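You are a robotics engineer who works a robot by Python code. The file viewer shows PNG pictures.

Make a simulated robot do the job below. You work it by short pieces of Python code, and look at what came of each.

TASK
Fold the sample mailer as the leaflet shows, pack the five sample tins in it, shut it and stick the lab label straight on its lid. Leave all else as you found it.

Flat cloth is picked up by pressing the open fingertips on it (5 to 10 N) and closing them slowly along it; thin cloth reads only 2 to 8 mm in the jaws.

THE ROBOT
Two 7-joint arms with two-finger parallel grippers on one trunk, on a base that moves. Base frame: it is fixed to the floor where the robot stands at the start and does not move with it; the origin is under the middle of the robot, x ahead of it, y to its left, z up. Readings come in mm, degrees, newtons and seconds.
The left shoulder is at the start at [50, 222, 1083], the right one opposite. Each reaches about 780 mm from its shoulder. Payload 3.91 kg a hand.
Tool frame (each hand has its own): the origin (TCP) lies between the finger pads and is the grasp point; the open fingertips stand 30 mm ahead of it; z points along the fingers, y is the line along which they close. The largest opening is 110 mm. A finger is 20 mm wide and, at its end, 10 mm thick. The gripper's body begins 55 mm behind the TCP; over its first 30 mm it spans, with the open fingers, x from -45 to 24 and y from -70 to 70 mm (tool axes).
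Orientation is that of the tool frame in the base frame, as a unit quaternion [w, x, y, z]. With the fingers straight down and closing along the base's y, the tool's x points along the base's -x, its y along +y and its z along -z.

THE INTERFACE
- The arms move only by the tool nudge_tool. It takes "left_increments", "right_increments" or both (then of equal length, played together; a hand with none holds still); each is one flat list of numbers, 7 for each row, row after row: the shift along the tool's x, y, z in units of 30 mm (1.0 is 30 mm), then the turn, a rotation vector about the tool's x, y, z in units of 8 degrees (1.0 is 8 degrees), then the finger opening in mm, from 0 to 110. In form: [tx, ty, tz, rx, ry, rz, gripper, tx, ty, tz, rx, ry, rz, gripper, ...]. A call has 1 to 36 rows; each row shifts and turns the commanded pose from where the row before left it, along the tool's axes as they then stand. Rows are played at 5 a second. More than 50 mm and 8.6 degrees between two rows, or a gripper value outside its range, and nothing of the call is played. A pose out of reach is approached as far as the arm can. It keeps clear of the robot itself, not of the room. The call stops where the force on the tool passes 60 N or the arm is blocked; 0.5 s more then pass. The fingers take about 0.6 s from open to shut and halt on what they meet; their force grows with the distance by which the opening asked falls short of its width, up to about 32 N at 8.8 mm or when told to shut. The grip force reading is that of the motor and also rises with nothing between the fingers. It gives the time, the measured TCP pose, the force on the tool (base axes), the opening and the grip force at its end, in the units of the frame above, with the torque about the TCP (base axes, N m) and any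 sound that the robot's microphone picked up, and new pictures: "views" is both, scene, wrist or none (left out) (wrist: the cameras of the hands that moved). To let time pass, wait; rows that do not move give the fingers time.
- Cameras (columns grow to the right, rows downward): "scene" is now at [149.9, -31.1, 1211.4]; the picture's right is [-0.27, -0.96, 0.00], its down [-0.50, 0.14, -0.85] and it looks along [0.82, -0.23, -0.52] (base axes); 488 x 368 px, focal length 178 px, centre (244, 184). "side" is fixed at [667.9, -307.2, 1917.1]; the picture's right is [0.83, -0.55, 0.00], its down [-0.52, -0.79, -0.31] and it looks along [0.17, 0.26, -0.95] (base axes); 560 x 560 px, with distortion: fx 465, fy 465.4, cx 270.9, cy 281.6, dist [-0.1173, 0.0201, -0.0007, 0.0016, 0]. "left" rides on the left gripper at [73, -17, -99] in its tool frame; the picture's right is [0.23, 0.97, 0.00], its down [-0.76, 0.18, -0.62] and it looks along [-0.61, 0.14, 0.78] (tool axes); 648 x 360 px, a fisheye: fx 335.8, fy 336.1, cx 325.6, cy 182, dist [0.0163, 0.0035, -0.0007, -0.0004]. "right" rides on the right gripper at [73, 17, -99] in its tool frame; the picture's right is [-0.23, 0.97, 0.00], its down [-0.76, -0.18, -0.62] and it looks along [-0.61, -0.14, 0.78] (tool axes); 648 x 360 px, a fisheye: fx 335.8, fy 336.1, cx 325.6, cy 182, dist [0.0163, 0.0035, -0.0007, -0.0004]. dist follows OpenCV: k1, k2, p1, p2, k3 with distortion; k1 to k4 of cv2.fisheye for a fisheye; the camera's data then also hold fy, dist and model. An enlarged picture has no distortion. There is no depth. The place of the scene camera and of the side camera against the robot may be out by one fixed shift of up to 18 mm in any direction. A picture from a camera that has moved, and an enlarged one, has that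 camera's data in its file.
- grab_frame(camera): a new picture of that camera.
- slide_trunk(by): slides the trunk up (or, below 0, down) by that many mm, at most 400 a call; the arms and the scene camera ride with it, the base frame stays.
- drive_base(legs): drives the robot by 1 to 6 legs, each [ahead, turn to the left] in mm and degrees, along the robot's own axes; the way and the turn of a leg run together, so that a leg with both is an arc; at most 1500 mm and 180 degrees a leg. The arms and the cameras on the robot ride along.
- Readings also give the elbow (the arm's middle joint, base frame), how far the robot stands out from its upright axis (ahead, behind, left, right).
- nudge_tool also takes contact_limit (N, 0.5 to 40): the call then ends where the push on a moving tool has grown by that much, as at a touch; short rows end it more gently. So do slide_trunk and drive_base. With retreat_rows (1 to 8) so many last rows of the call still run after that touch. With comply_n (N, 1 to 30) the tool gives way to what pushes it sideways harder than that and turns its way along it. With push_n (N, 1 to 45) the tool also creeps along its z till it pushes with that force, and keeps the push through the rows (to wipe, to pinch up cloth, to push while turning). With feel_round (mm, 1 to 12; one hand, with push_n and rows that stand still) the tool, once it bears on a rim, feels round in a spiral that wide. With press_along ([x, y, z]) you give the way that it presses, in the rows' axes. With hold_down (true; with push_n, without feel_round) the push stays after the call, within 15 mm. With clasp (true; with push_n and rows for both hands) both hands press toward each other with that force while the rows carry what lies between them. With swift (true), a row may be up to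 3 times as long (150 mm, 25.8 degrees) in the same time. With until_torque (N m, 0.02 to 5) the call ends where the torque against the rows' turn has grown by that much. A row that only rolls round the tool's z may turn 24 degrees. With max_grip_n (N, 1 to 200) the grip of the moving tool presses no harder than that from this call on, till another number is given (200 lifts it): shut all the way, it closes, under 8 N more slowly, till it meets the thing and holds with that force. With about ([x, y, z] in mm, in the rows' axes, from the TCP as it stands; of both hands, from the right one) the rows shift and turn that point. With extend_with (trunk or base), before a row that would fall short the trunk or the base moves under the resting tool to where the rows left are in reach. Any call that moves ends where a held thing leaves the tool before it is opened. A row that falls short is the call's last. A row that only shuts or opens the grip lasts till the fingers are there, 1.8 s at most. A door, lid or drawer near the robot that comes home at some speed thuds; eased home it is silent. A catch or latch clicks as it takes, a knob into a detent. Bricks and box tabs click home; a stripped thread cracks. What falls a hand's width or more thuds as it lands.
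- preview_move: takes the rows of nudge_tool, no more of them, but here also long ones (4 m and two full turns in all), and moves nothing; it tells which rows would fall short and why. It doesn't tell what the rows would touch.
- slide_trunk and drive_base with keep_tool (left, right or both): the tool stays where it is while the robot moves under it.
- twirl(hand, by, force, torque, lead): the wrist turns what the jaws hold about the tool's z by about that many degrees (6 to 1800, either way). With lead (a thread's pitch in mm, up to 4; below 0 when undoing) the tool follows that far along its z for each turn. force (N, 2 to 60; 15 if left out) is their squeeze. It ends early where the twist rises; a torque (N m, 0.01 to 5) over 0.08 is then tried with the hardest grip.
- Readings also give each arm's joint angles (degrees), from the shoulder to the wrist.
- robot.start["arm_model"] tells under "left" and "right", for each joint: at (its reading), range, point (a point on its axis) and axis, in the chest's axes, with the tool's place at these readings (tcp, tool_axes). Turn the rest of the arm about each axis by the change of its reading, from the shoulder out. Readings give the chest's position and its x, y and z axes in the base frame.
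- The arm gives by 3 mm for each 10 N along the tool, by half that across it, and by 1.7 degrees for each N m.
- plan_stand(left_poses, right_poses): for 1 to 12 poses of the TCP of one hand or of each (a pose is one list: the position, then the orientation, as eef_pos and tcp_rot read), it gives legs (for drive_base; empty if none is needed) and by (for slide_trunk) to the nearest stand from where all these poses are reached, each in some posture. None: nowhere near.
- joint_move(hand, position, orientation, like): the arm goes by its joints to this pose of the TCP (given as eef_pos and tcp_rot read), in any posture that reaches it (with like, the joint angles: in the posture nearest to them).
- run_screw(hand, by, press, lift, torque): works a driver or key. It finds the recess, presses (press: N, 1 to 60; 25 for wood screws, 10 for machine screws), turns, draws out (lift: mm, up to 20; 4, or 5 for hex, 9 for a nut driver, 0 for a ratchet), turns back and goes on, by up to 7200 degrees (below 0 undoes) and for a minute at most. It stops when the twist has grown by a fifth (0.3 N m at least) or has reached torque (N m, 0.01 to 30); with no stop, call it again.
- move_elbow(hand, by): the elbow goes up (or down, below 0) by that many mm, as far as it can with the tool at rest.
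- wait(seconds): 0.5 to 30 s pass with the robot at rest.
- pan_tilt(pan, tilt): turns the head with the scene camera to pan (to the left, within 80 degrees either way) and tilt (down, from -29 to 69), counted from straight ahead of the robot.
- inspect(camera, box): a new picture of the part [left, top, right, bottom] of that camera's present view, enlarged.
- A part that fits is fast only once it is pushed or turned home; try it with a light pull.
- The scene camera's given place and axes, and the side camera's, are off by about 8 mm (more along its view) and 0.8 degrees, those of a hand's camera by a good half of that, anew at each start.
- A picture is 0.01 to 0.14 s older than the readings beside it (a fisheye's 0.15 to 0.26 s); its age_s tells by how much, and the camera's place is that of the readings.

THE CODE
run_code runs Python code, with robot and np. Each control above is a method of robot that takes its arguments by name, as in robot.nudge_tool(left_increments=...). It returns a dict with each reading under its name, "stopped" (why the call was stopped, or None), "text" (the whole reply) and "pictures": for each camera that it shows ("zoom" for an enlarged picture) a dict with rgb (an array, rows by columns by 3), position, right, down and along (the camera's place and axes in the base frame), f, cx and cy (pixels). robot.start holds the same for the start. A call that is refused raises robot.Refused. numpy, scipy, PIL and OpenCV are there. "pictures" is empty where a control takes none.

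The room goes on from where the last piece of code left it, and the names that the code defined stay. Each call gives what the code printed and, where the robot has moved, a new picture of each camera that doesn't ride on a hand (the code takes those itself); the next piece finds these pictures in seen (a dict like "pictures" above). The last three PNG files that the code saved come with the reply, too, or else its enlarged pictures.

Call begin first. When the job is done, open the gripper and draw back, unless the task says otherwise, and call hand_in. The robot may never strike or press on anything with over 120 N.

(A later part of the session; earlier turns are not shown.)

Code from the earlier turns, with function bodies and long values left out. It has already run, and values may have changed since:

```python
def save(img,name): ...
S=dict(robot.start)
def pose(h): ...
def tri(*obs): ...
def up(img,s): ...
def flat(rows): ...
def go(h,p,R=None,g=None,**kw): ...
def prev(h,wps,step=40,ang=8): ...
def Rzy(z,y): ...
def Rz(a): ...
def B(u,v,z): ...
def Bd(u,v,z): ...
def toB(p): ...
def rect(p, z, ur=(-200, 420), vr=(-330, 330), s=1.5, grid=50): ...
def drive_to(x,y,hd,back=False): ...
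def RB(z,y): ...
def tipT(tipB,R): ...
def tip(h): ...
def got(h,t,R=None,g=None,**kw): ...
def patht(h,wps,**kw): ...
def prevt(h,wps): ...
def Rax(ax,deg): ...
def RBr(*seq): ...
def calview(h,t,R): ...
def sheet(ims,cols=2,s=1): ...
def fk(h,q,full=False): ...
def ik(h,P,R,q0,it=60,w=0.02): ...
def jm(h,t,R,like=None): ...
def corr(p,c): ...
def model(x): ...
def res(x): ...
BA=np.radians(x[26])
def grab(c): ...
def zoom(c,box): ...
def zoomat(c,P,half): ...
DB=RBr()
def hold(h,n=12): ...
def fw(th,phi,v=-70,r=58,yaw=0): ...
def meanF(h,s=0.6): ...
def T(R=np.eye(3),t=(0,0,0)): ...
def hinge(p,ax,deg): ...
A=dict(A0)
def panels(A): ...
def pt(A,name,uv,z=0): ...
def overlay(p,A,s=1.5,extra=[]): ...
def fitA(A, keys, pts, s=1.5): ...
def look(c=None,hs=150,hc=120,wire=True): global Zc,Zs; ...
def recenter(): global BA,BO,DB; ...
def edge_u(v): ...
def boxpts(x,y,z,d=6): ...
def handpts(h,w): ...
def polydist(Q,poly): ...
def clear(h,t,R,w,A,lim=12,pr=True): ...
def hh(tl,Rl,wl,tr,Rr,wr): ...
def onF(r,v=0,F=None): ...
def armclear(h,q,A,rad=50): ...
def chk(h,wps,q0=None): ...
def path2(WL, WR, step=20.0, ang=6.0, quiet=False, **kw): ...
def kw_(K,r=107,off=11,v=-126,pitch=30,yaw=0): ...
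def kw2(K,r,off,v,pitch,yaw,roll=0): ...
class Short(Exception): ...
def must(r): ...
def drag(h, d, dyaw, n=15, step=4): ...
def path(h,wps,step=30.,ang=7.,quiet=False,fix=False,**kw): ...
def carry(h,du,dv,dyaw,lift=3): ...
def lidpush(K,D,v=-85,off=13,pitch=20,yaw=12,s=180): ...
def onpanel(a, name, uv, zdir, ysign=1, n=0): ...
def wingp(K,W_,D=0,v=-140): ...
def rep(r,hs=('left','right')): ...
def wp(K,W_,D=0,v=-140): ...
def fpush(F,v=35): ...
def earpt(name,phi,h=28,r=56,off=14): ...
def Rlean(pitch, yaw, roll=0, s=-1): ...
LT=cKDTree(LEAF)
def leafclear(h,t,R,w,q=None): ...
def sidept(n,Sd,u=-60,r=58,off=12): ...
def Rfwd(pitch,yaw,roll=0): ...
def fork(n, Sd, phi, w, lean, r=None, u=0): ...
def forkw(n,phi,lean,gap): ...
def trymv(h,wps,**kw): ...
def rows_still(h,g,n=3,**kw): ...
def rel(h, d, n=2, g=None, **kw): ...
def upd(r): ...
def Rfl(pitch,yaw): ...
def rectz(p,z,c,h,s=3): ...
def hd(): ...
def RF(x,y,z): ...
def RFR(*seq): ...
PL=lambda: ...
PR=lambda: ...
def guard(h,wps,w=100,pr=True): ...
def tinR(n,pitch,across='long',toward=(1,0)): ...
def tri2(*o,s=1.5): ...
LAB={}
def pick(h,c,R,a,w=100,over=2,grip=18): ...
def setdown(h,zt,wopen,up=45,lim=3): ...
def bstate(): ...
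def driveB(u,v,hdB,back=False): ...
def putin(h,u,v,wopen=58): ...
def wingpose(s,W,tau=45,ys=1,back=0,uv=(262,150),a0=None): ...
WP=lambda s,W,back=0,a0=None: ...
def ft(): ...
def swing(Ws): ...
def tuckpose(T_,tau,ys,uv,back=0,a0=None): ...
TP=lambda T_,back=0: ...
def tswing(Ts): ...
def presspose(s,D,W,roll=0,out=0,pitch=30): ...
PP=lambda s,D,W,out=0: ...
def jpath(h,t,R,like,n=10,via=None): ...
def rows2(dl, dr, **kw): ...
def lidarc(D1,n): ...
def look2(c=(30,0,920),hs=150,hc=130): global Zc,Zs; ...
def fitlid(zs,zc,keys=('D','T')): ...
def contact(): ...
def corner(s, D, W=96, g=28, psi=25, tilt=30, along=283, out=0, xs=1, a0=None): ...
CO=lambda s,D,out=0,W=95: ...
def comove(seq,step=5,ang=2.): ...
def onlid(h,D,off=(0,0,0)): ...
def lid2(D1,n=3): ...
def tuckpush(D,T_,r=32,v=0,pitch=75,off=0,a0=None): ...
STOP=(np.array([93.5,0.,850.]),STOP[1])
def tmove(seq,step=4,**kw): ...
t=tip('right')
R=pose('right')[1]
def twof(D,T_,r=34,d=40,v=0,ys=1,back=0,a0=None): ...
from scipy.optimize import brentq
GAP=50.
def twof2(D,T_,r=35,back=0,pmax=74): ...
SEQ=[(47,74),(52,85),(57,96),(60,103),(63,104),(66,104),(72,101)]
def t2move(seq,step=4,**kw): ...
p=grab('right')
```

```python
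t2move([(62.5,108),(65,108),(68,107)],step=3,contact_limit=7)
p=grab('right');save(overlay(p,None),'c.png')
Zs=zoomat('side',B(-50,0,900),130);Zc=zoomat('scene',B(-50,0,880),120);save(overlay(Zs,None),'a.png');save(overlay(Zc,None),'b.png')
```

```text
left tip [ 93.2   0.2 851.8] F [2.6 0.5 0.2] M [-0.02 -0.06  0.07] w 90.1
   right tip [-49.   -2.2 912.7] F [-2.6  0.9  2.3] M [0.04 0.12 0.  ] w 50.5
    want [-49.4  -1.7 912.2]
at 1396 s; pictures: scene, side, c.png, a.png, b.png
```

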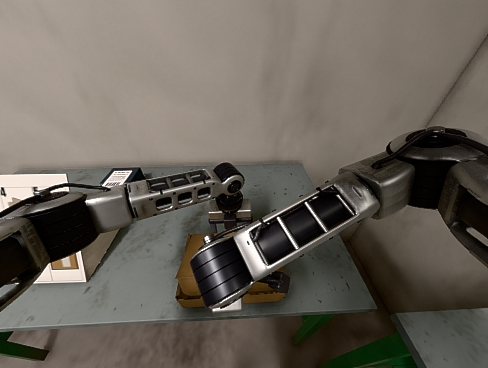

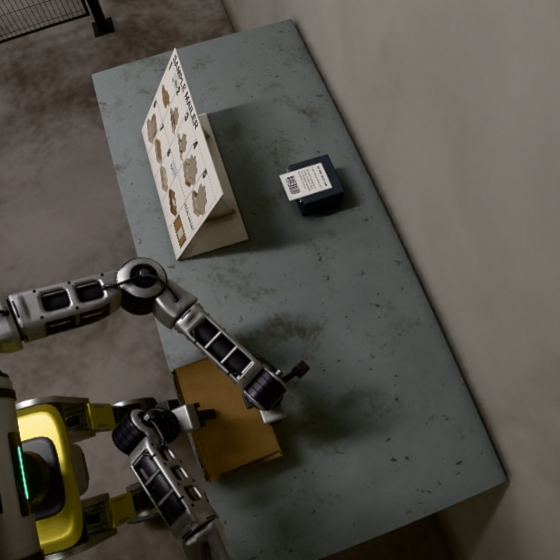

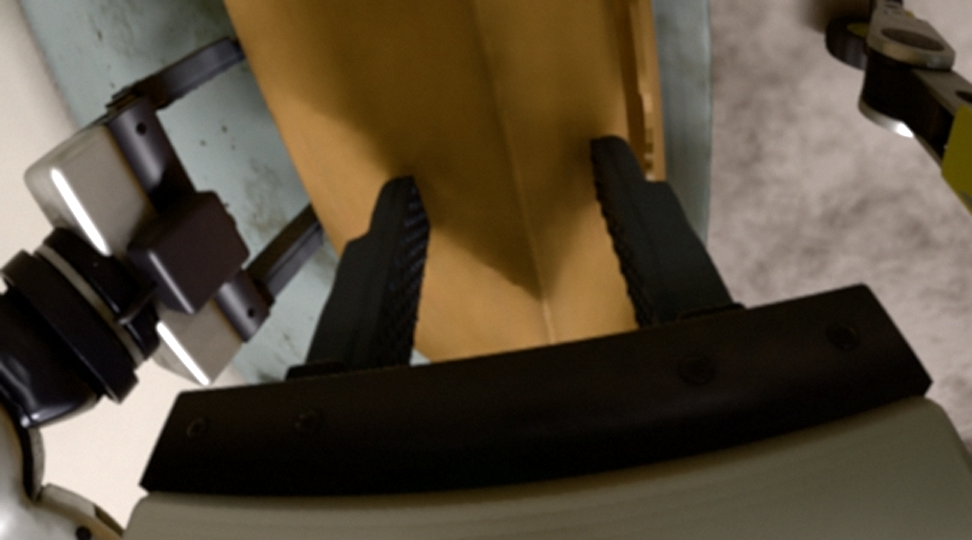

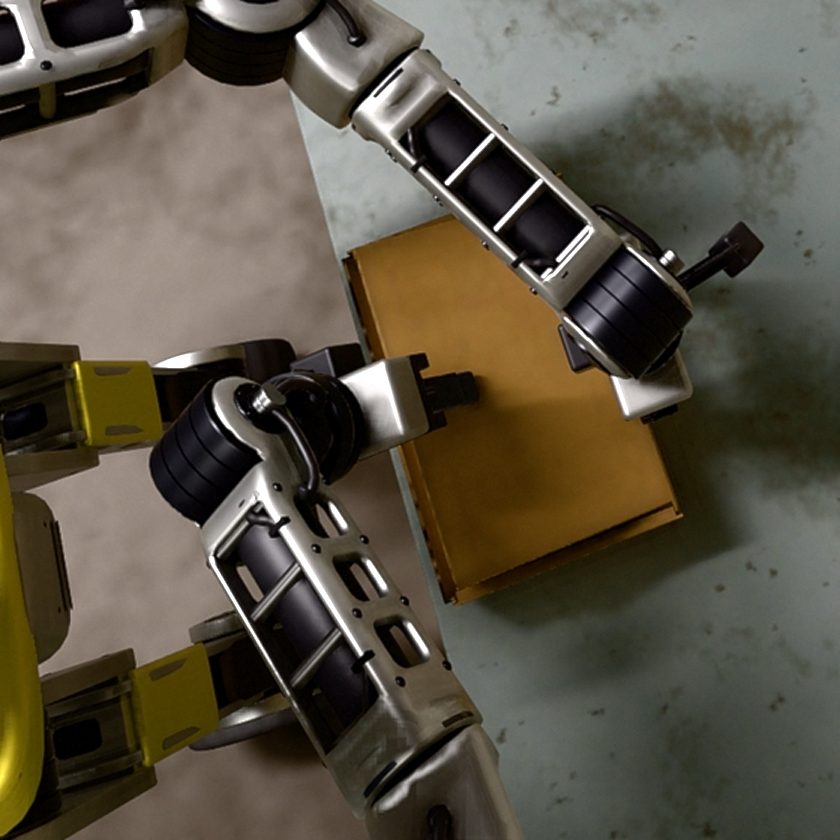

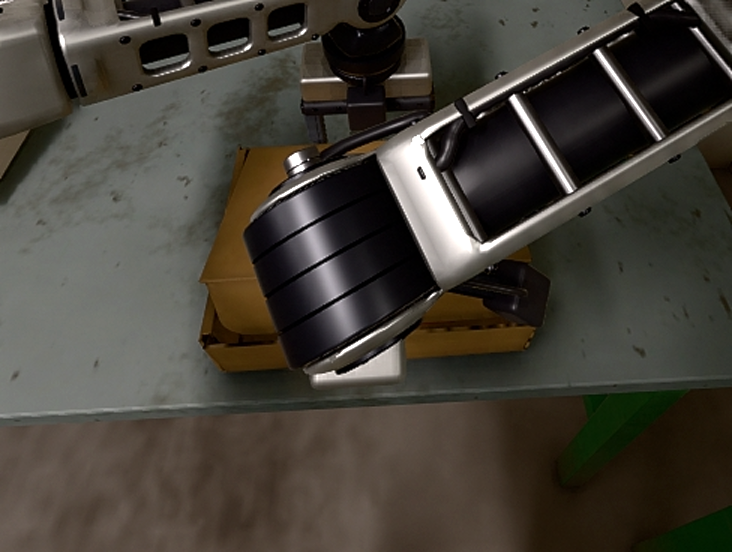

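```python
t2move([(71,106),(73.5,104)],step=3,contact_limit=7)
t,R=tip('right'),pose('right')[1];Rb=Rz(BA).T@R;y=Rb[:,1]*np.sign(Rb[0,1]);P2=t+y*GAP/2;p0=np.degrees(np.arcsin(-Rb[2,2]));print(P2,p0)
def rear(P2,pitch,g):
    R=RBr(('z',90),('v',-(90-pitch)),('z',A['yaw']));Rb=Rz(BA).T@R;y=Rb[:,1]*np.sign(Rb[0,1]);return P2-y*g/2,R,float(g)
r=patht('right',[(*rear(P2,p0+(78-p0)*min(1,(i+1)/5),GAP+4*(i+1)),1) for i in range(7)],quiet=True);ft()
p=grab('right');save(overlay(p,None),'c.png')
Zs=zoomat('side',B(-50,0,900),130);Zc=zoomat('scene',B(-50,0,880),120);save(overlay(Zs,None),'a.png');save(overlay(Zc,None),'b.png')
```

```text
left tip [ 93.8  -1.2 851.8] F [ 2.7  0.1 -0.4] M [-0.03 -0.04  0.07] w 90.1
   right tip [-53.5  -2.2 899.7] F [-1.7  0.2  1.9] M [0.04 0.05 0.02] w 50.4
    want [-54.1  -1.8 900. ]
[-31.67  -1.7  911.96] 60.7165501686803
   left tip [ 93.4  -1.3 851.7] F [ 0.2 -0.5  0.1] M [-0.04 -0.01  0.01] w 90.1
   right tip [-69.6  -1.9 902.4] F [ 0.7 -0.3  0.4] M [0.02 0.01 0.01] w 77.4
at 1401 s; pictures: scene, side, c.png, a.png, b.png
```

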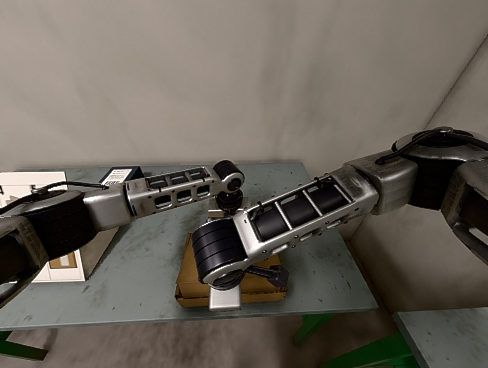

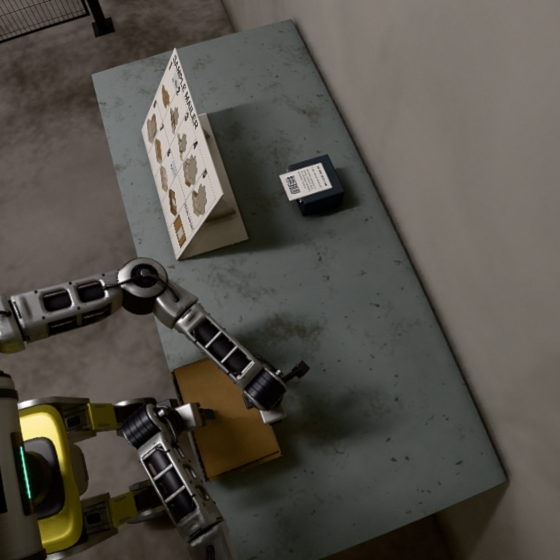

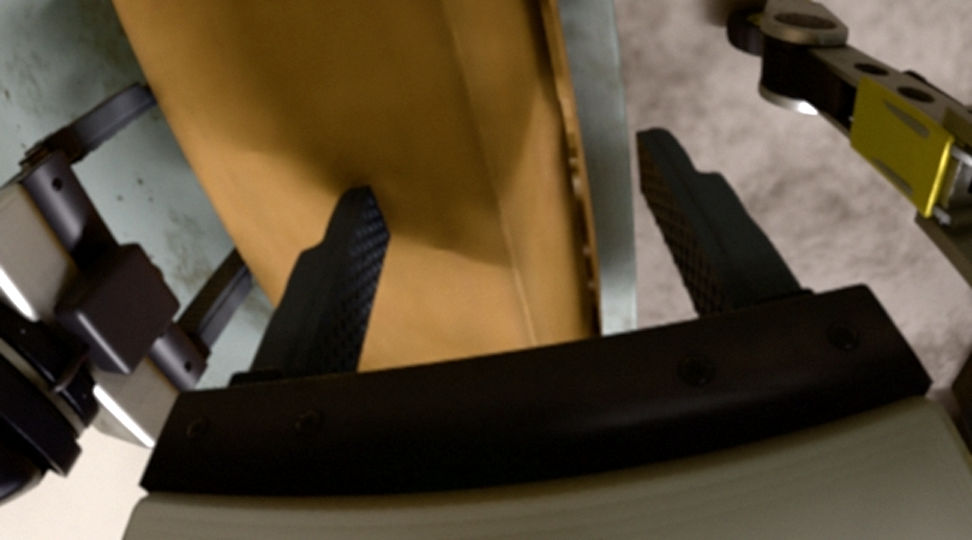

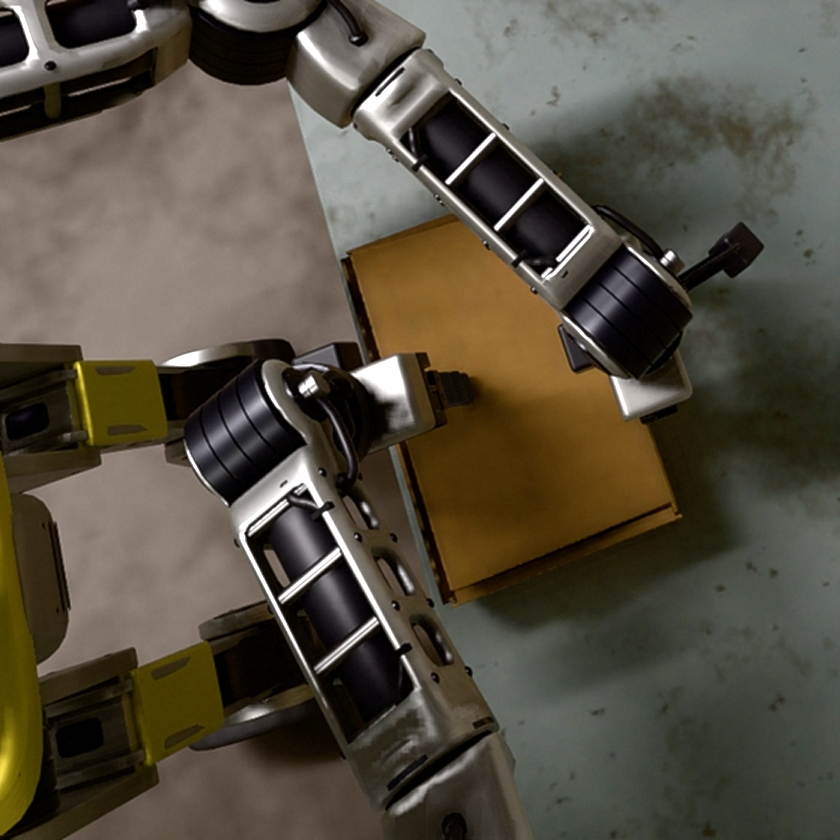

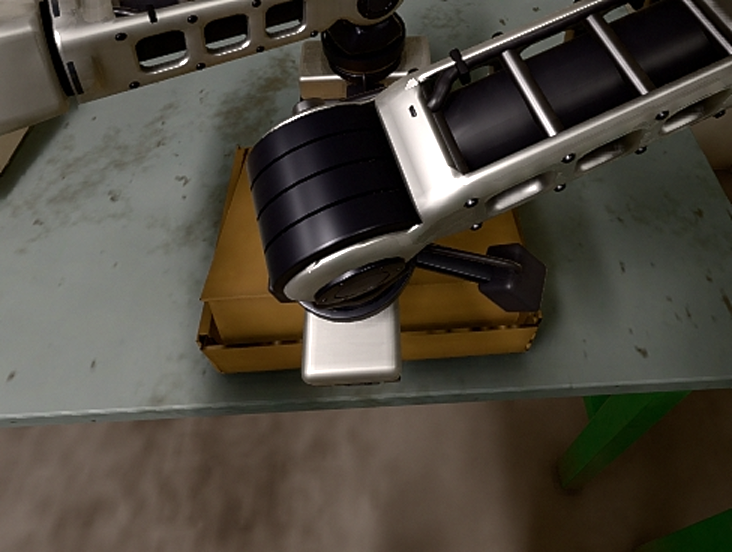

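```python
def rearP():
    t,R=tip('right'),pose('right')[1];Rb=Rz(BA).T@R;y=Rb[:,1]*np.sign(Rb[0,1]);return t+y*S['right_width']/2
P=rearP();H_=np.array([A['du']+82.5,877.]);rad=np.hypot(P[0]-H_[0],P[2]-H_[1]);a0=np.arctan2(P[2]-H_[1],H_[0]-P[0])
pts_=[np.array([H_[0]-rad*np.cos(a),P[1],H_[1]+rad*np.sin(a)]) for a in np.linspace(a0,np.radians(3),5)[1:]]
r=patht('right',[rear(q,78,78) for q in pts_],step=2.5,quiet=True,contact_limit=6);ft();print(rearP())
r=patht('right',[rear(pts_[-1]+[0,0,-8],78,78)],step=1,quiet=True,contact_limit=4);ft();print(rearP())
p=grab('right');save(overlay(p,None),'c.png')
Zs=zoomat('side',B(-50,0,900),130);Zc=zoomat('scene',B(-50,0,880),120);save(overlay(Zs,None),'a.png');save(overlay(Zc,None),'b.png')
```

```text
left tip [ 93.3  -1.3 851.8] F [-0.1  0.5 -1. ] M [0.01 0.02 0.01] w 90.1
   right tip [-74.5  -3.1 878. ] F [-0.7 -0.9  1.4] M [-0.01 -0.05 -0.01] w 77.4
[-36.69  -2.34 886.1 ]
  SOUND: heard: click, click
   left tip [ 93.3  -1.3 851.8] F [1.2 0.4 0.4] M [-0.01  0.02 -0.02] w 90.1
   right tip [-75.2  -1.7 866.3] F [0.7 0.5 2. ] M [-0.03 -0.09 -0.02] w 77.4
[-37.4   -0.7  874.49]
at 1408 s; pictures: scene, side, c.png, a.png, b.png
```

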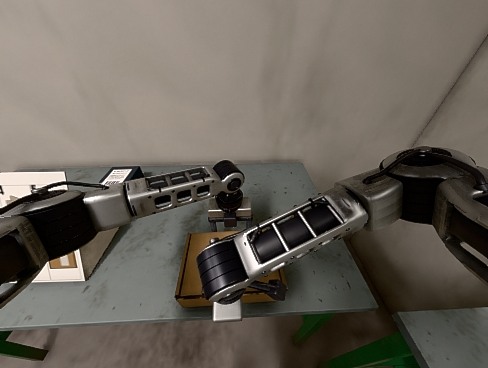

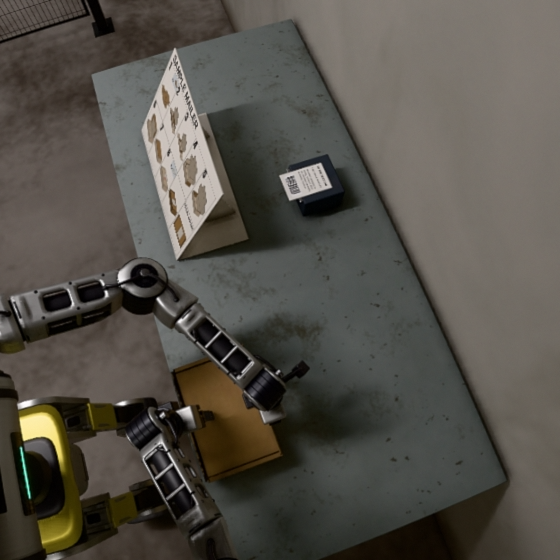

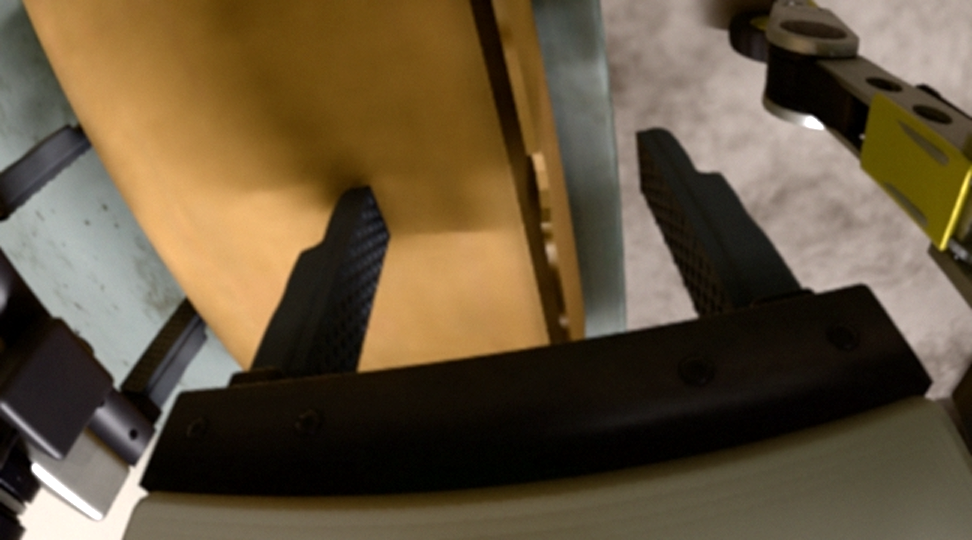

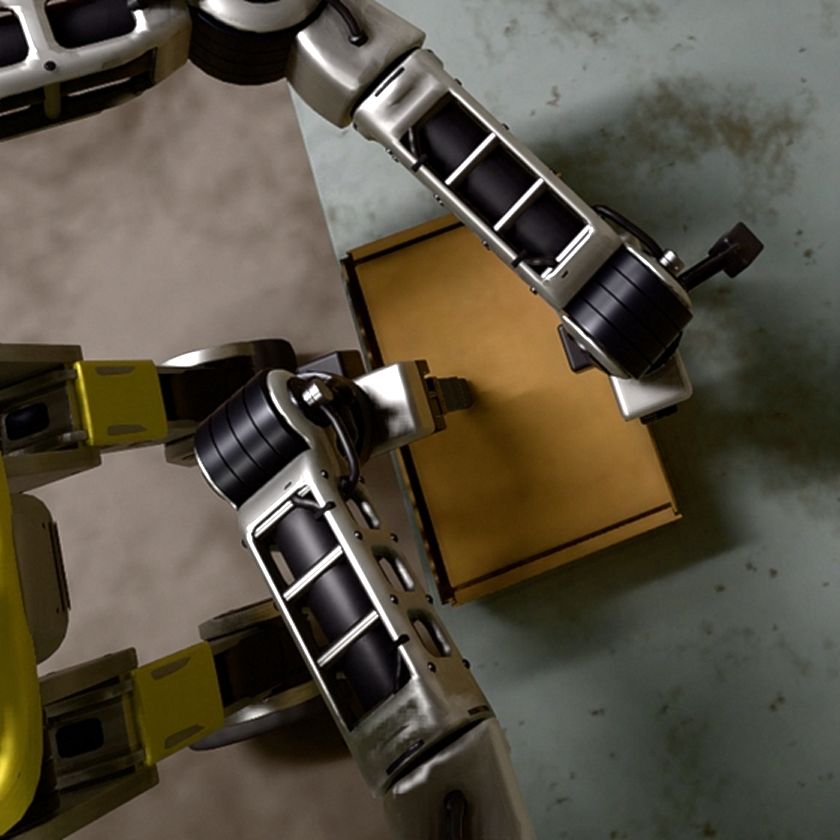

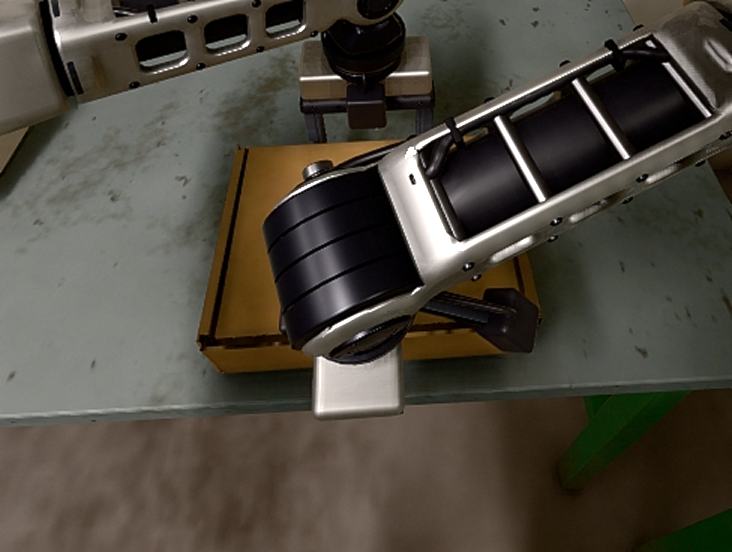

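```python
rel('right',(0,0,12),4);rel('right',(0,0,60),4)
must(patht('right',[((-50,-130,970),Rfwd(80,0,45),40),((-40,-260,950),DB,40)],step=22,quiet=True))
rel('left',(15,0,0),2);rel('left',(0,0,70),4)
must(patht('left',[((120,150,950),RBr(('z',-170)),40),((100,220,960),RBr(('z',-90)),40),((0,260,960),RBr(('z',-20)),40)],step=22,quiet=True))
r=upd(robot.wait(seconds=3))
A.update(D=90,T=90,WL=89,WR=89)
look2((0,0,860),130,120)
```

```text
at 1425 s; pictures: scene, side, a.png, b.png, c.png
```

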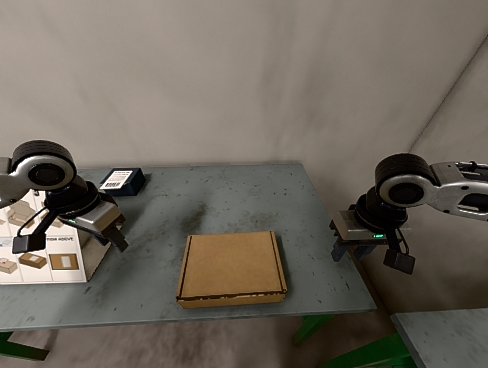

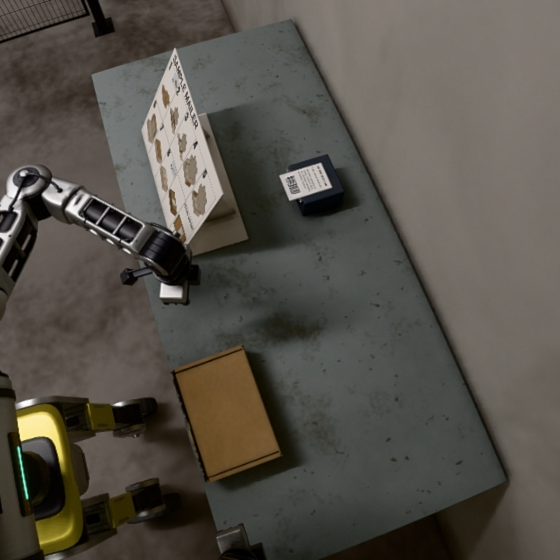

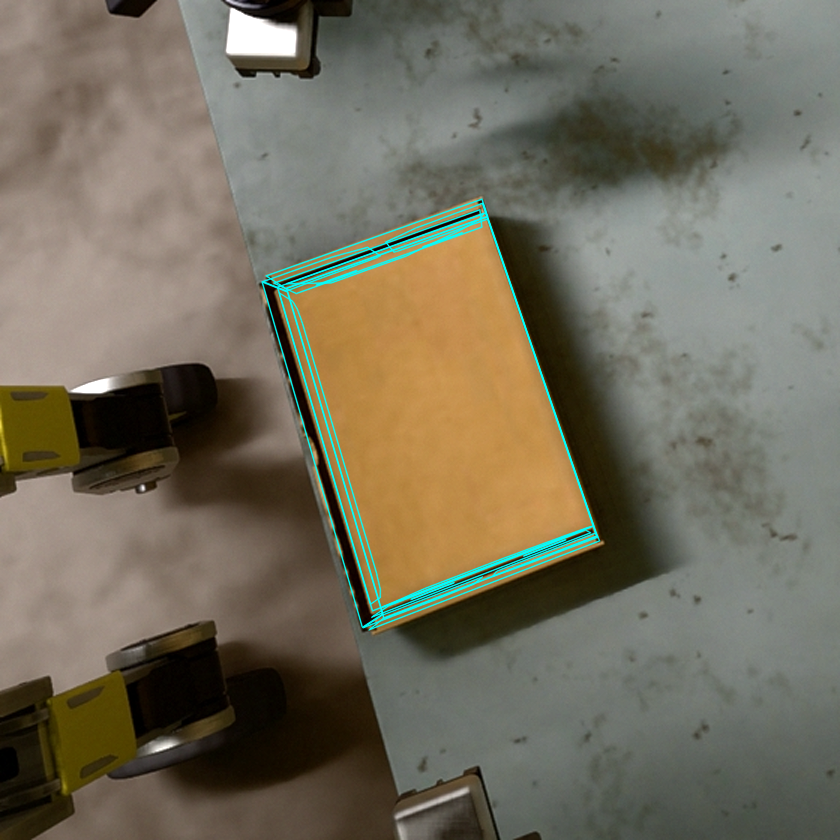

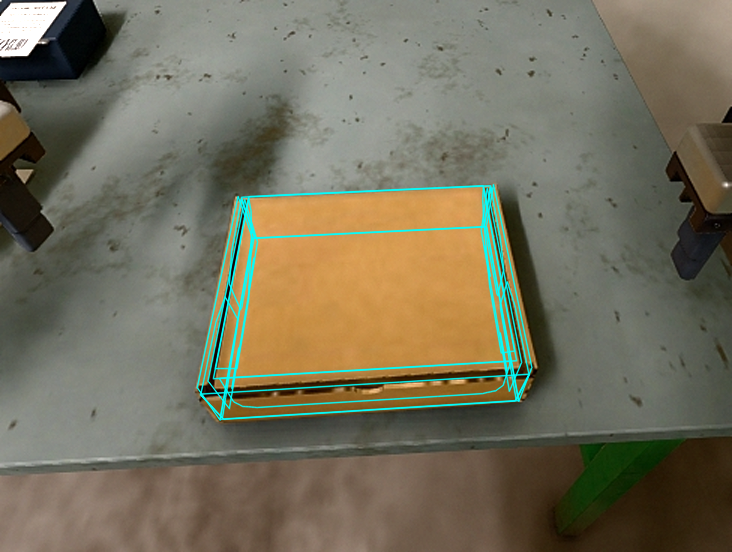

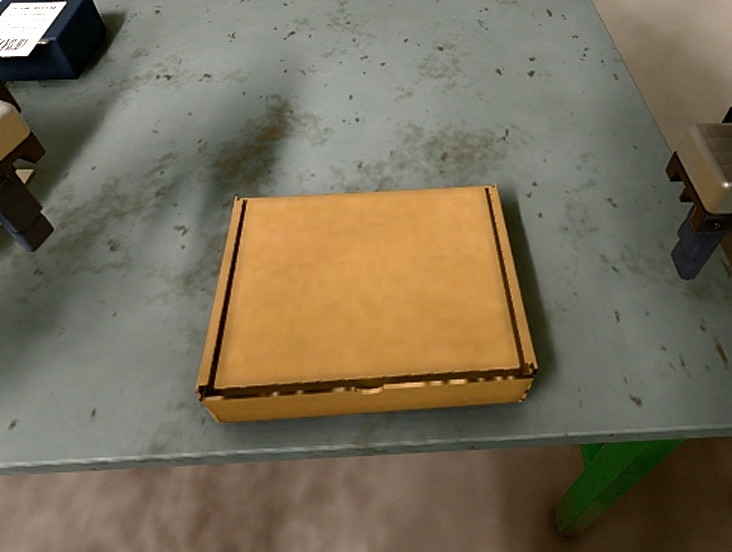

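```python
A.update(D=91.3,dv=-1.5)
print([np.round(toB(np.array(x))) for x in (LAB.values() if isinstance(LAB,dict) else LAB)])
Z1=zoomat('side',B(350,480,870),70);Z2=zoomat('scene',B(350,480,860),80)
save(overlay(Z1,None),'a.png');save(overlay(Z2,None),'b.png')
def Rlab(psi,pitch=0):
    # jaws upright, camera on the right-hand side
    z=np.array([np.cos(np.radians(psi))*np.cos(np.radians(pitch)),np.sin(np.radians(psi))*np.cos(np.radians(pitch)),-np.sin(np.radians(pitch))])
    x=np.array([np.sin(np.radians(psi)),-np.cos(np.radians(psi)),0]);return Rz(BA)@np.column_stack([x,np.cross(z,x),z])
cp0=list(S['chest position']);ca0=S['chest axes'];q0=list(S['right_joint angles'])
for v0,cz in((150,1130),(230,1130),(230,1180),(300,1150)):
    S['chest position']=list(B(-338,v0,cz))
    for psi in(35,45):
        R=Rlab(psi,4);t=np.array([314,452,876.])
        q,e,a,pts=ik('right',tipT(t,R),R,np.array([70,30,-80,80,0,-40,0.]))
        print(v0,cz,psi,np.round(q),round(e),'elb',np.round(toB(pts[3])),'leaf',leafclear('right',t,R,20,q))
S['chest position']=cp0
for psi in(30,35,40,45):
    R=Rz(BA)@Rax([0,1,0],7)@Rz(BA).T@Rlab(psi,0);clear('right',(-2-57.5+14,-60+13,891),R,2,A,lim=20)
```

```text
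[array([298., 516., 876.]), array([300., 439., 875.]), array([415., 441., 876.]), array([413., 518., 877.]), array([333., 418., 875.]), array([441., 419., 874.]), array([440., 539., 874.]), array([325., 429., 873.])]
150 1130 35 [ 61. -22. -75.   3. -93. -19.  60.] 238 elb [ -52.   51. 1006.] leaf 63
150 1130 45 [  65.  -22. -100.   13.  -95.  -16.   86.] 131 elb [ -47.   51. 1015.] leaf 99
230 1130 35 [ 59. -22. -83.  20. -81. -19.  55.] 34 elb [-59. 131. 994.] leaf 63
230 1130 45 [ 54. -22. -36.  16. -24.  15. -52.] 57 elb [-60. 124. 985.] leaf 99
230 1180 35 [ 57. -22. -88.  14. -92. -23.  69.] 56 elb [ -66.  131. 1033.] leaf 63
230 1180 45 [  62.  -19. -110.   17.  -99.  -24.   98.] 46 elb [ -50.  116. 1046.] leaf 99
300 1150 35 [ 53.  -7. -76.  44. -73. -18.  37.] 0 elb [-56. 126. 976.] leaf 61
300 1150 45 [ 44. -12. -41.  39. -46.  12. -24.] 0 elb [-79. 146. 954.] leaf 92
   clear right [-46. -47. 891.] [('fing', 'F', 3), ('fing', 'D', 2), ('fing', 'T', 5)]
   clear right [-46. -47. 891.] [('fing', 'F', 3), ('fing', 'D', 2), ('fing', 'T', 5), ('body', 'F', 15), ('body', 'FR', 20)]
   clear right [-46. -47. 891.] [('fing', 'F', 3), ('fing', 'D', 1), ('fing', 'T', 5), ('body', 'F', 9), ('body', 'D', 19), ('body', 'T', 20), ('body', 'FR', 12), ('body', 'SR', 16), ('body', 'IR', 17)]
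   clear right [-46. -47. 891.] [('fing', 'F', 3), ('fing', 'D', 1), ('fing', 'T', 5), ('fing', 'FR', 17), ('fing', 'IR', 18), ('body', 'F', 3), ('body', 'D', 14), ('body', 'T', 16), ('body', 'FR', 4), ('body', 'SR', 8), ('body', 'IR', 11)]
at 1425 s; pictures: a.png, b.png
```

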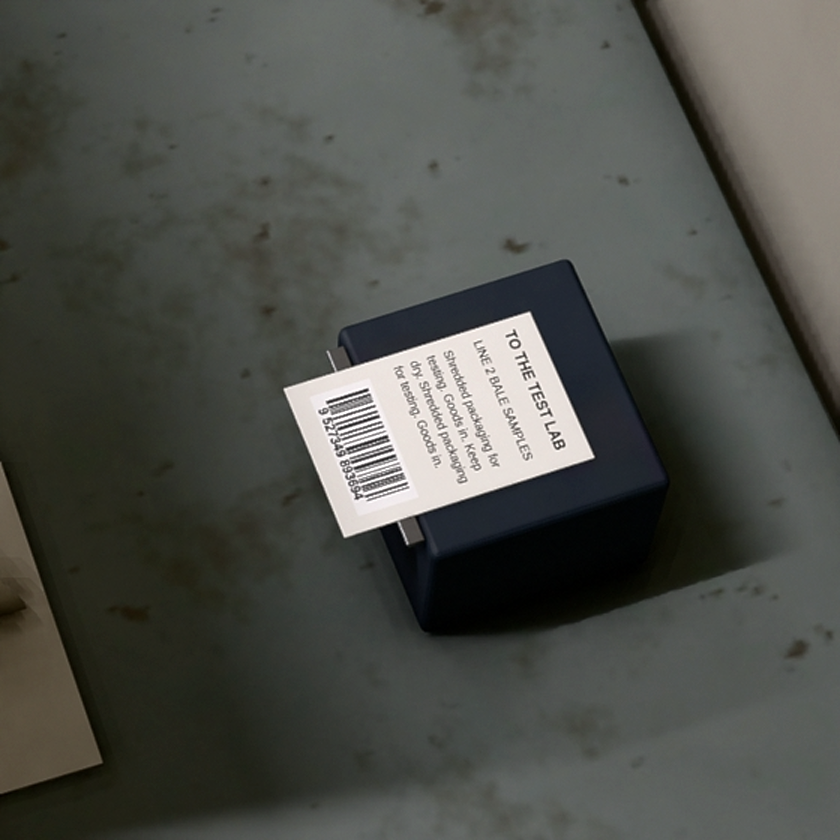

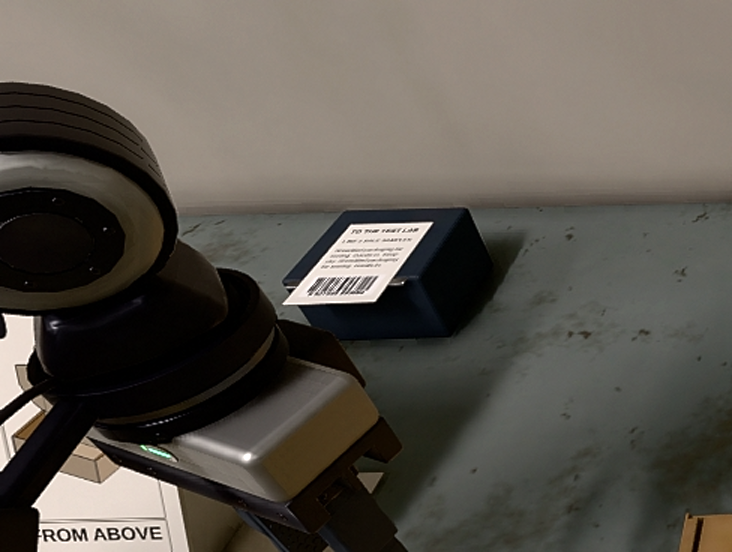

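```python
L_=np.array([toB(x) for x in LT.data]);e_=L_[L_[:,1]<415];print(len(L_),L_.min(0),L_.max(0));print(np.round(e_[::max(1,len(e_)//25)]).tolist())
for psi in(32,38):
    R=Rlab(psi,2)
    print(psi,[(d,leafclear('right',np.array([314-d,452-dv,876.]),R,3)) for d,dv in((0,0),(20,0),(40,0),(60,0),(90,0),(60,20),(90,45))])
def setchest(u,v,z,hdB):
    S['chest position']=list(B(u,v,z));S['chest axes']=(Rz(BA+np.radians(hdB)).T).tolist()
print(np.round(ca0,2))
for v0,cz,hB in((350,1130,0),(350,1170,0),(400,1150,0),(330,1150,15),(400,1150,10)):
    setchest(-345,v0,cz,hB)
    for t in([314,452,876.],[260,400,890.]):
        R=Rlab(34,2);q,e,a,pts=ik('right',tipT(t,R),R,np.array([60,10,-70,70,-60,-30,30.]))
        print(v0,cz,hB,np.round(q),round(e),'elb',np.round(toB(pts[3])),'leaf',leafclear('right',t,R,20,q))
S['chest position']=cp0;S['chest axes']=ca0
```

```text
2700 [-18.44 400.21 801.  ] [ 135.28  824.07 1071.09]
[[-14.0, 406.0, 801.0], [-4.0, 405.0, 819.0], [6.0, 405.0, 838.0], [16.0, 404.0, 856.0], [26.0, 404.0, 875.0], [36.0, 404.0, 893.0], [47.0, 403.0, 911.0], [57.0, 403.0, 930.0], [67.0, 403.0, 948.0], [77.0, 402.0, 967.0], [87.0, 402.0, 985.0], [97.0, 402.0, 1004.0], [107.0, 401.0, 1022.0], [117.0, 401.0, 1040.0], [127.0, 400.0, 1059.0], [-14.0, 413.0, 801.0], [-4.0, 412.0, 819.0], [6.0, 412.0, 838.0], [16.0, 412.0, 856.0], [26.0, 411.0, 875.0], [36.0, 411.0, 893.0], [46.0, 410.0, 911.0], [57.0, 410.0, 930.0], [67.0, 410.0, 948.0], [77.0, 409.0, 967.0], [87.0, 409.0, 985.0], [97.0, 409.0, 1004.0], [107.0, 408.0, 1022.0], [117.0, 408.0, 1040.0], [127.0, 408.0, 1059.0], [124.0, 415.0, 1053.0], [134.0, 415.0, 1071.0]]
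32 [(0, 54), (20, 44), (40, 34), (60, 24), (90, 9), (60, 41), (90, 37)]
38 [(0, 77), (20, 66), (40, 54), (60, 43), (90, 24), (60, 56), (90, 46)]
[[ 0.96 -0.28  0.  ]
 [ 0.28  0.96  0.  ]
 [ 0.    0.    1.  ]]
350 1130 0 [ 52.   5. -74.  58. -65. -19.  29.] 0 elb [-57. 121. 951.] leaf 60
350 1130 0 [ 47.  21. -74.  83. -47. -25.   9.] 0 elb [-83.  41. 939.] leaf 64
350 1170 0 [ 52.   2. -79.  48. -84. -22.  51.] 0 elb [-59. 139. 988.] leaf 59
350 1170 0 [ 43.  18. -72.  76. -63. -23.  22.] 0 elb [-94.  54. 962.] leaf 64
400 1150 0 [ 49.  12. -73.  61. -77. -18.  41.] 0 elb [-67. 135. 962.] leaf 59
400 1150 0 [ 43.  27. -71.  84. -59. -21.  21.] 0 elb [-103.   59.  955.] leaf 64
330 1150 15 [ 45.  22. -69.  71. -58. -28.  21.] 0 elb [-17.  92. 954.] leaf 60
330 1150 15 [ 39.  35. -69.  93. -51. -35.  13.] 0 elb [-39.  20. 957.] leaf 64
400 1150 10 [ 44.  26. -68.  74. -64. -23.  28.] 0 elb [-43. 112. 957.] leaf 60
400 1150 10 [ 38.  40. -68.  94. -57. -28.  21.] 0 elb [-74.  42. 967.] leaf 64
at 1425 s; pictures: none, as the robot has not moved
```

```python
must(patht('left',[(RF(270,270,980),RFR(('z',-10)),40)],quiet=True))
Z1=zoomat('side',B(120,470,850),130);Z2=zoomat('scene',B(120,470,850),130)
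ex=[(178,402,803),(178,500,803),(100,402,803),(150,431,810)]
save(overlay(Z1,None,extra=ex),'a.png');save(overlay(Z2,None,extra=ex),'b.png')
```

```text
at 1426 s; pictures: scene, side, a.png, b.png
```

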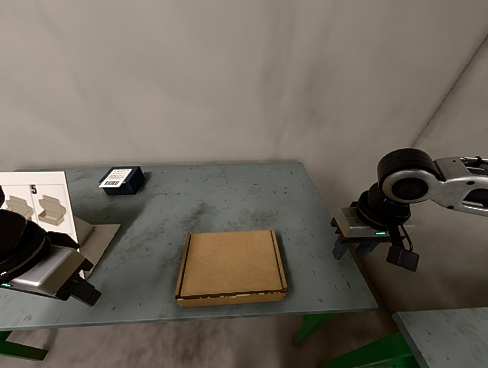

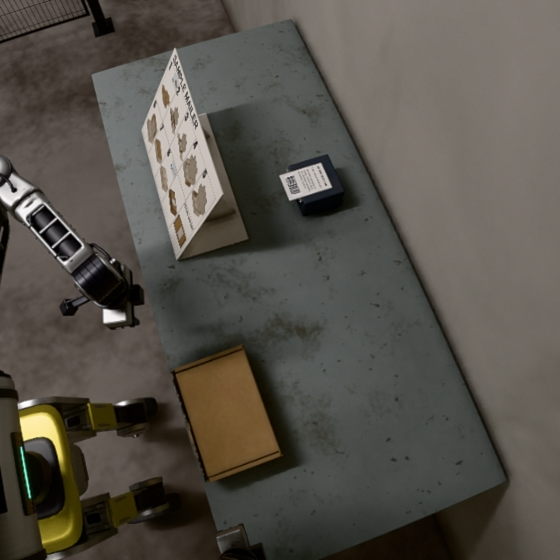

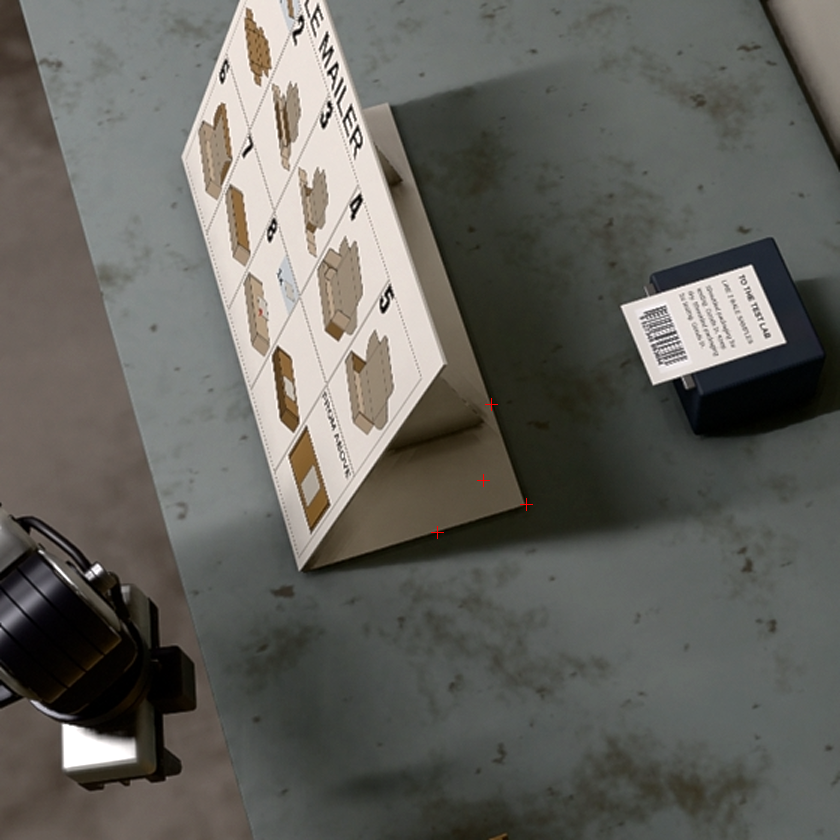

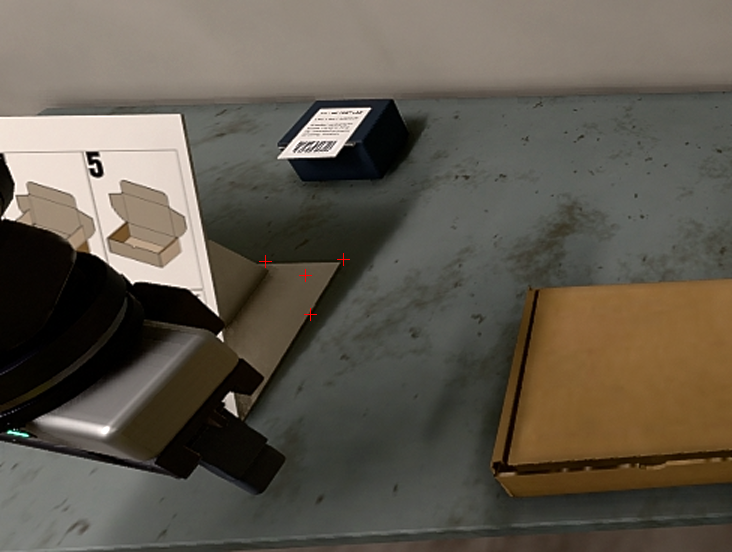

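```python
must(patht('right',[(RF(300,-230,980),RFR(('z',10)),40)],quiet=True))
r=upd(robot.slide_trunk(by=-28))
r=upd(robot.drive_base(legs=[[-200,0],[0,91]]));bstate()
x=RF(0,0,0)
r=upd(robot.drive_base(legs=[[float(338-x[1]),0],[0,-80]]));bstate()
x=RF(0,0,0);hB=S['robot x, y, heading'][2]-np.degrees(BA)
r=upd(robot.drive_base(legs=[[float((-348-x[0])/np.cos(np.radians(hB))),0]],contact_limit=8));bstate();rep(r,('left','right'))
PSI=34
W=jpath('right',(230,340,930),Rlab(PSI,10),[50,35,-70,90,-55,-35,20])
guard('right',W+[((280,429,878),Rlab(PSI,2)),((314,452,876),Rlab(PSI,2)),((230,440,882),Rlab(PSI,2)),((200,330,930),Rlab(PSI,2))])
for w in W: clear('right',*w,30,A,lim=40,pr=False) and print(np.round(w[0]),clear('right',*w,30,A,lim=40,pr=False))
```

```text
axis B [-592.  -15.] hd B 89.3 chest z 1197.8 [349.0, 293.0, 575.0, 549.0] None
axis B [-589.  348.] hd B 12.4 chest z 1199.1 [349.0, 293.0, 575.0, 549.0] None
axis B [-342.  401.] hd B 12.2 chest z 1199.6 [349.0, 293.0, 575.0, 549.0] None
 left tip=[-134.   721.   951.2] z=[-0. -0. -1.] y=[-0.04  1.   -0.  ] F=[-0.7  0.1  0. ] w=39.6 g=0.0 J=[58, 80, -63, 142, 83, -91, 52] elb=[-338.  926. 1169.]
 right tip=[  1.6 240.2 955.2] z=[ 0.  0. -1.] y=[-0.38  0.92  0.  ] F=[-0.3 -1.  -0.2] w=39.9 g=0.0 J=[86, 68, -92, 137, 85, -87, 58] elb=[ -63.  -40. 1190.]
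  TXT: ['stops so far: 2']
q1 [ 35.  57. -69. 108. -44. -28.  15.] 0
   [ 54. 255. 944.] [ 84  67 -93 134  73 -80  54] e 0 elb [ -59.  -37. 1185.]
   [103. 267. 940.] [ 82  66 -94 131  60 -73  51] e 0 elb [ -55.  -34. 1180.]
   [147. 277. 941.] [ 81  65 -96 128  47 -67  48] e 0 elb [ -52.  -30. 1174.]
   [184. 285. 945.] [ 78  64 -97 125  34 -60  46] e 0 elb [ -49.  -27. 1167.]
   [213. 293. 951.] [ 76  63 -98 122  20 -55  45] e 0 elb [ -47.  -23. 1160.]
   [233. 301. 957.] [  74   62 -100  119    6  -51   44] e 0 elb [ -45.  -20. 1152.]
   [244. 310. 959.] [  71   61 -101  117   -9  -47   42] e 0 elb [ -44.  -17. 1144.]
   [247. 320. 957.] [  69   60 -102  114  -23  -44   41] e 0 elb [ -44.  -14. 1135.]
   [242. 330. 948.] [  67   59 -104  111  -37  -42   38] e 0 elb [ -43.  -11. 1127.]
   [230. 340. 930.] [  65   58 -106  108  -49  -40   35] e 0 elb [ -43.   -8. 1120.]
   [280 429 878] [  57   33 -103   79  -63  -45   49] e 0 elb [  -5.   96. 1054.]
   [314 452 876] [  58   26 -102   67  -64  -41   54] e 0 elb [   4.  131. 1051.]
   [230 440 882] [  54   36 -103   89  -59  -52   39] e 0 elb [ -14.   84. 1049.]
   [200 330 930] [  57   59 -105  109  -65  -49   43] e 0 elb [ -59.  -16. 1104.]
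   margins [ 84  49  41   9  85  31 116] min elbow z 1049 max elbow u 4 leaflet 24 forearm-lid 54
at 1444 s; pictures: scene, side
```

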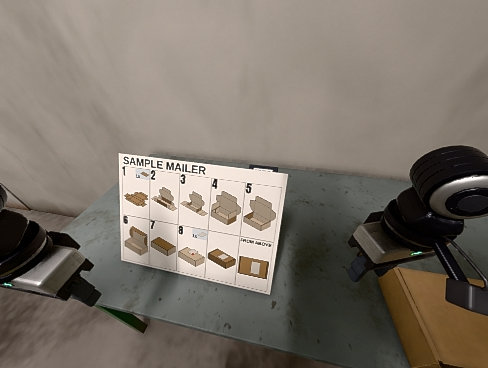

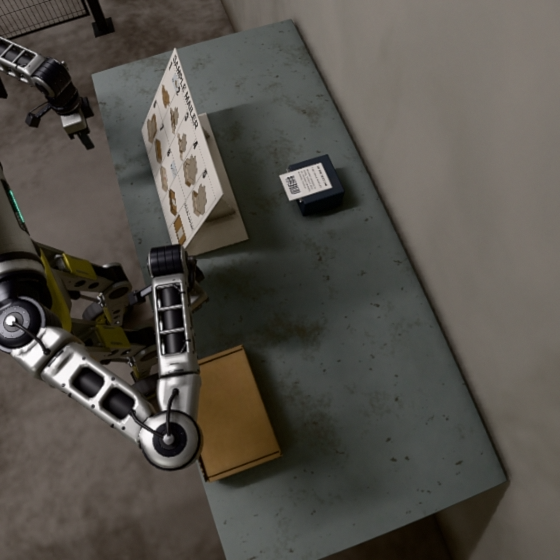

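```python
must(patht('right',[(*w,30) for w in W],step=25,quiet=True))
RLb=Rlab(PSI,2);ax_=np.array([np.cos(np.radians(PSI)),np.sin(np.radians(PSI)),0])
TG=np.array([313,452,876.])
must(patht('right',[(TG-55*ax_+[0,0,14],Rlab(PSI,4),30)],step=18,quiet=False,fix=True))
pr=grab('right');ex=[toB(np.array(x)) for x in (LAB.values() if isinstance(LAB,dict) else LAB)]
save(overlay(pr,None,extra=ex),'c.png')
Z1=zoomat('side',B(310,460,870),70);save(overlay(Z1,None,extra=ex+[tip('right')]),'a.png')
Zr=zoomat('right',B(330,470,876),45);save(overlay(Zr,None,extra=ex),'b.png')
```

```text
right tip=[266.9 421.2 888.7] z=[ 0.83  0.55 -0.07] y=[-0.06 -0.04 -1.  ] F=[ 0.2 -0.1  0. ] w=29.7 g=0.1 J=[58, 38, -103, 86, -57, -45, 43] elb=[  -6.   78. 1064.]
  TXT: ['stops so far: 2']
at 1452 s; pictures: scene, side, c.png, a.png, b.png
```

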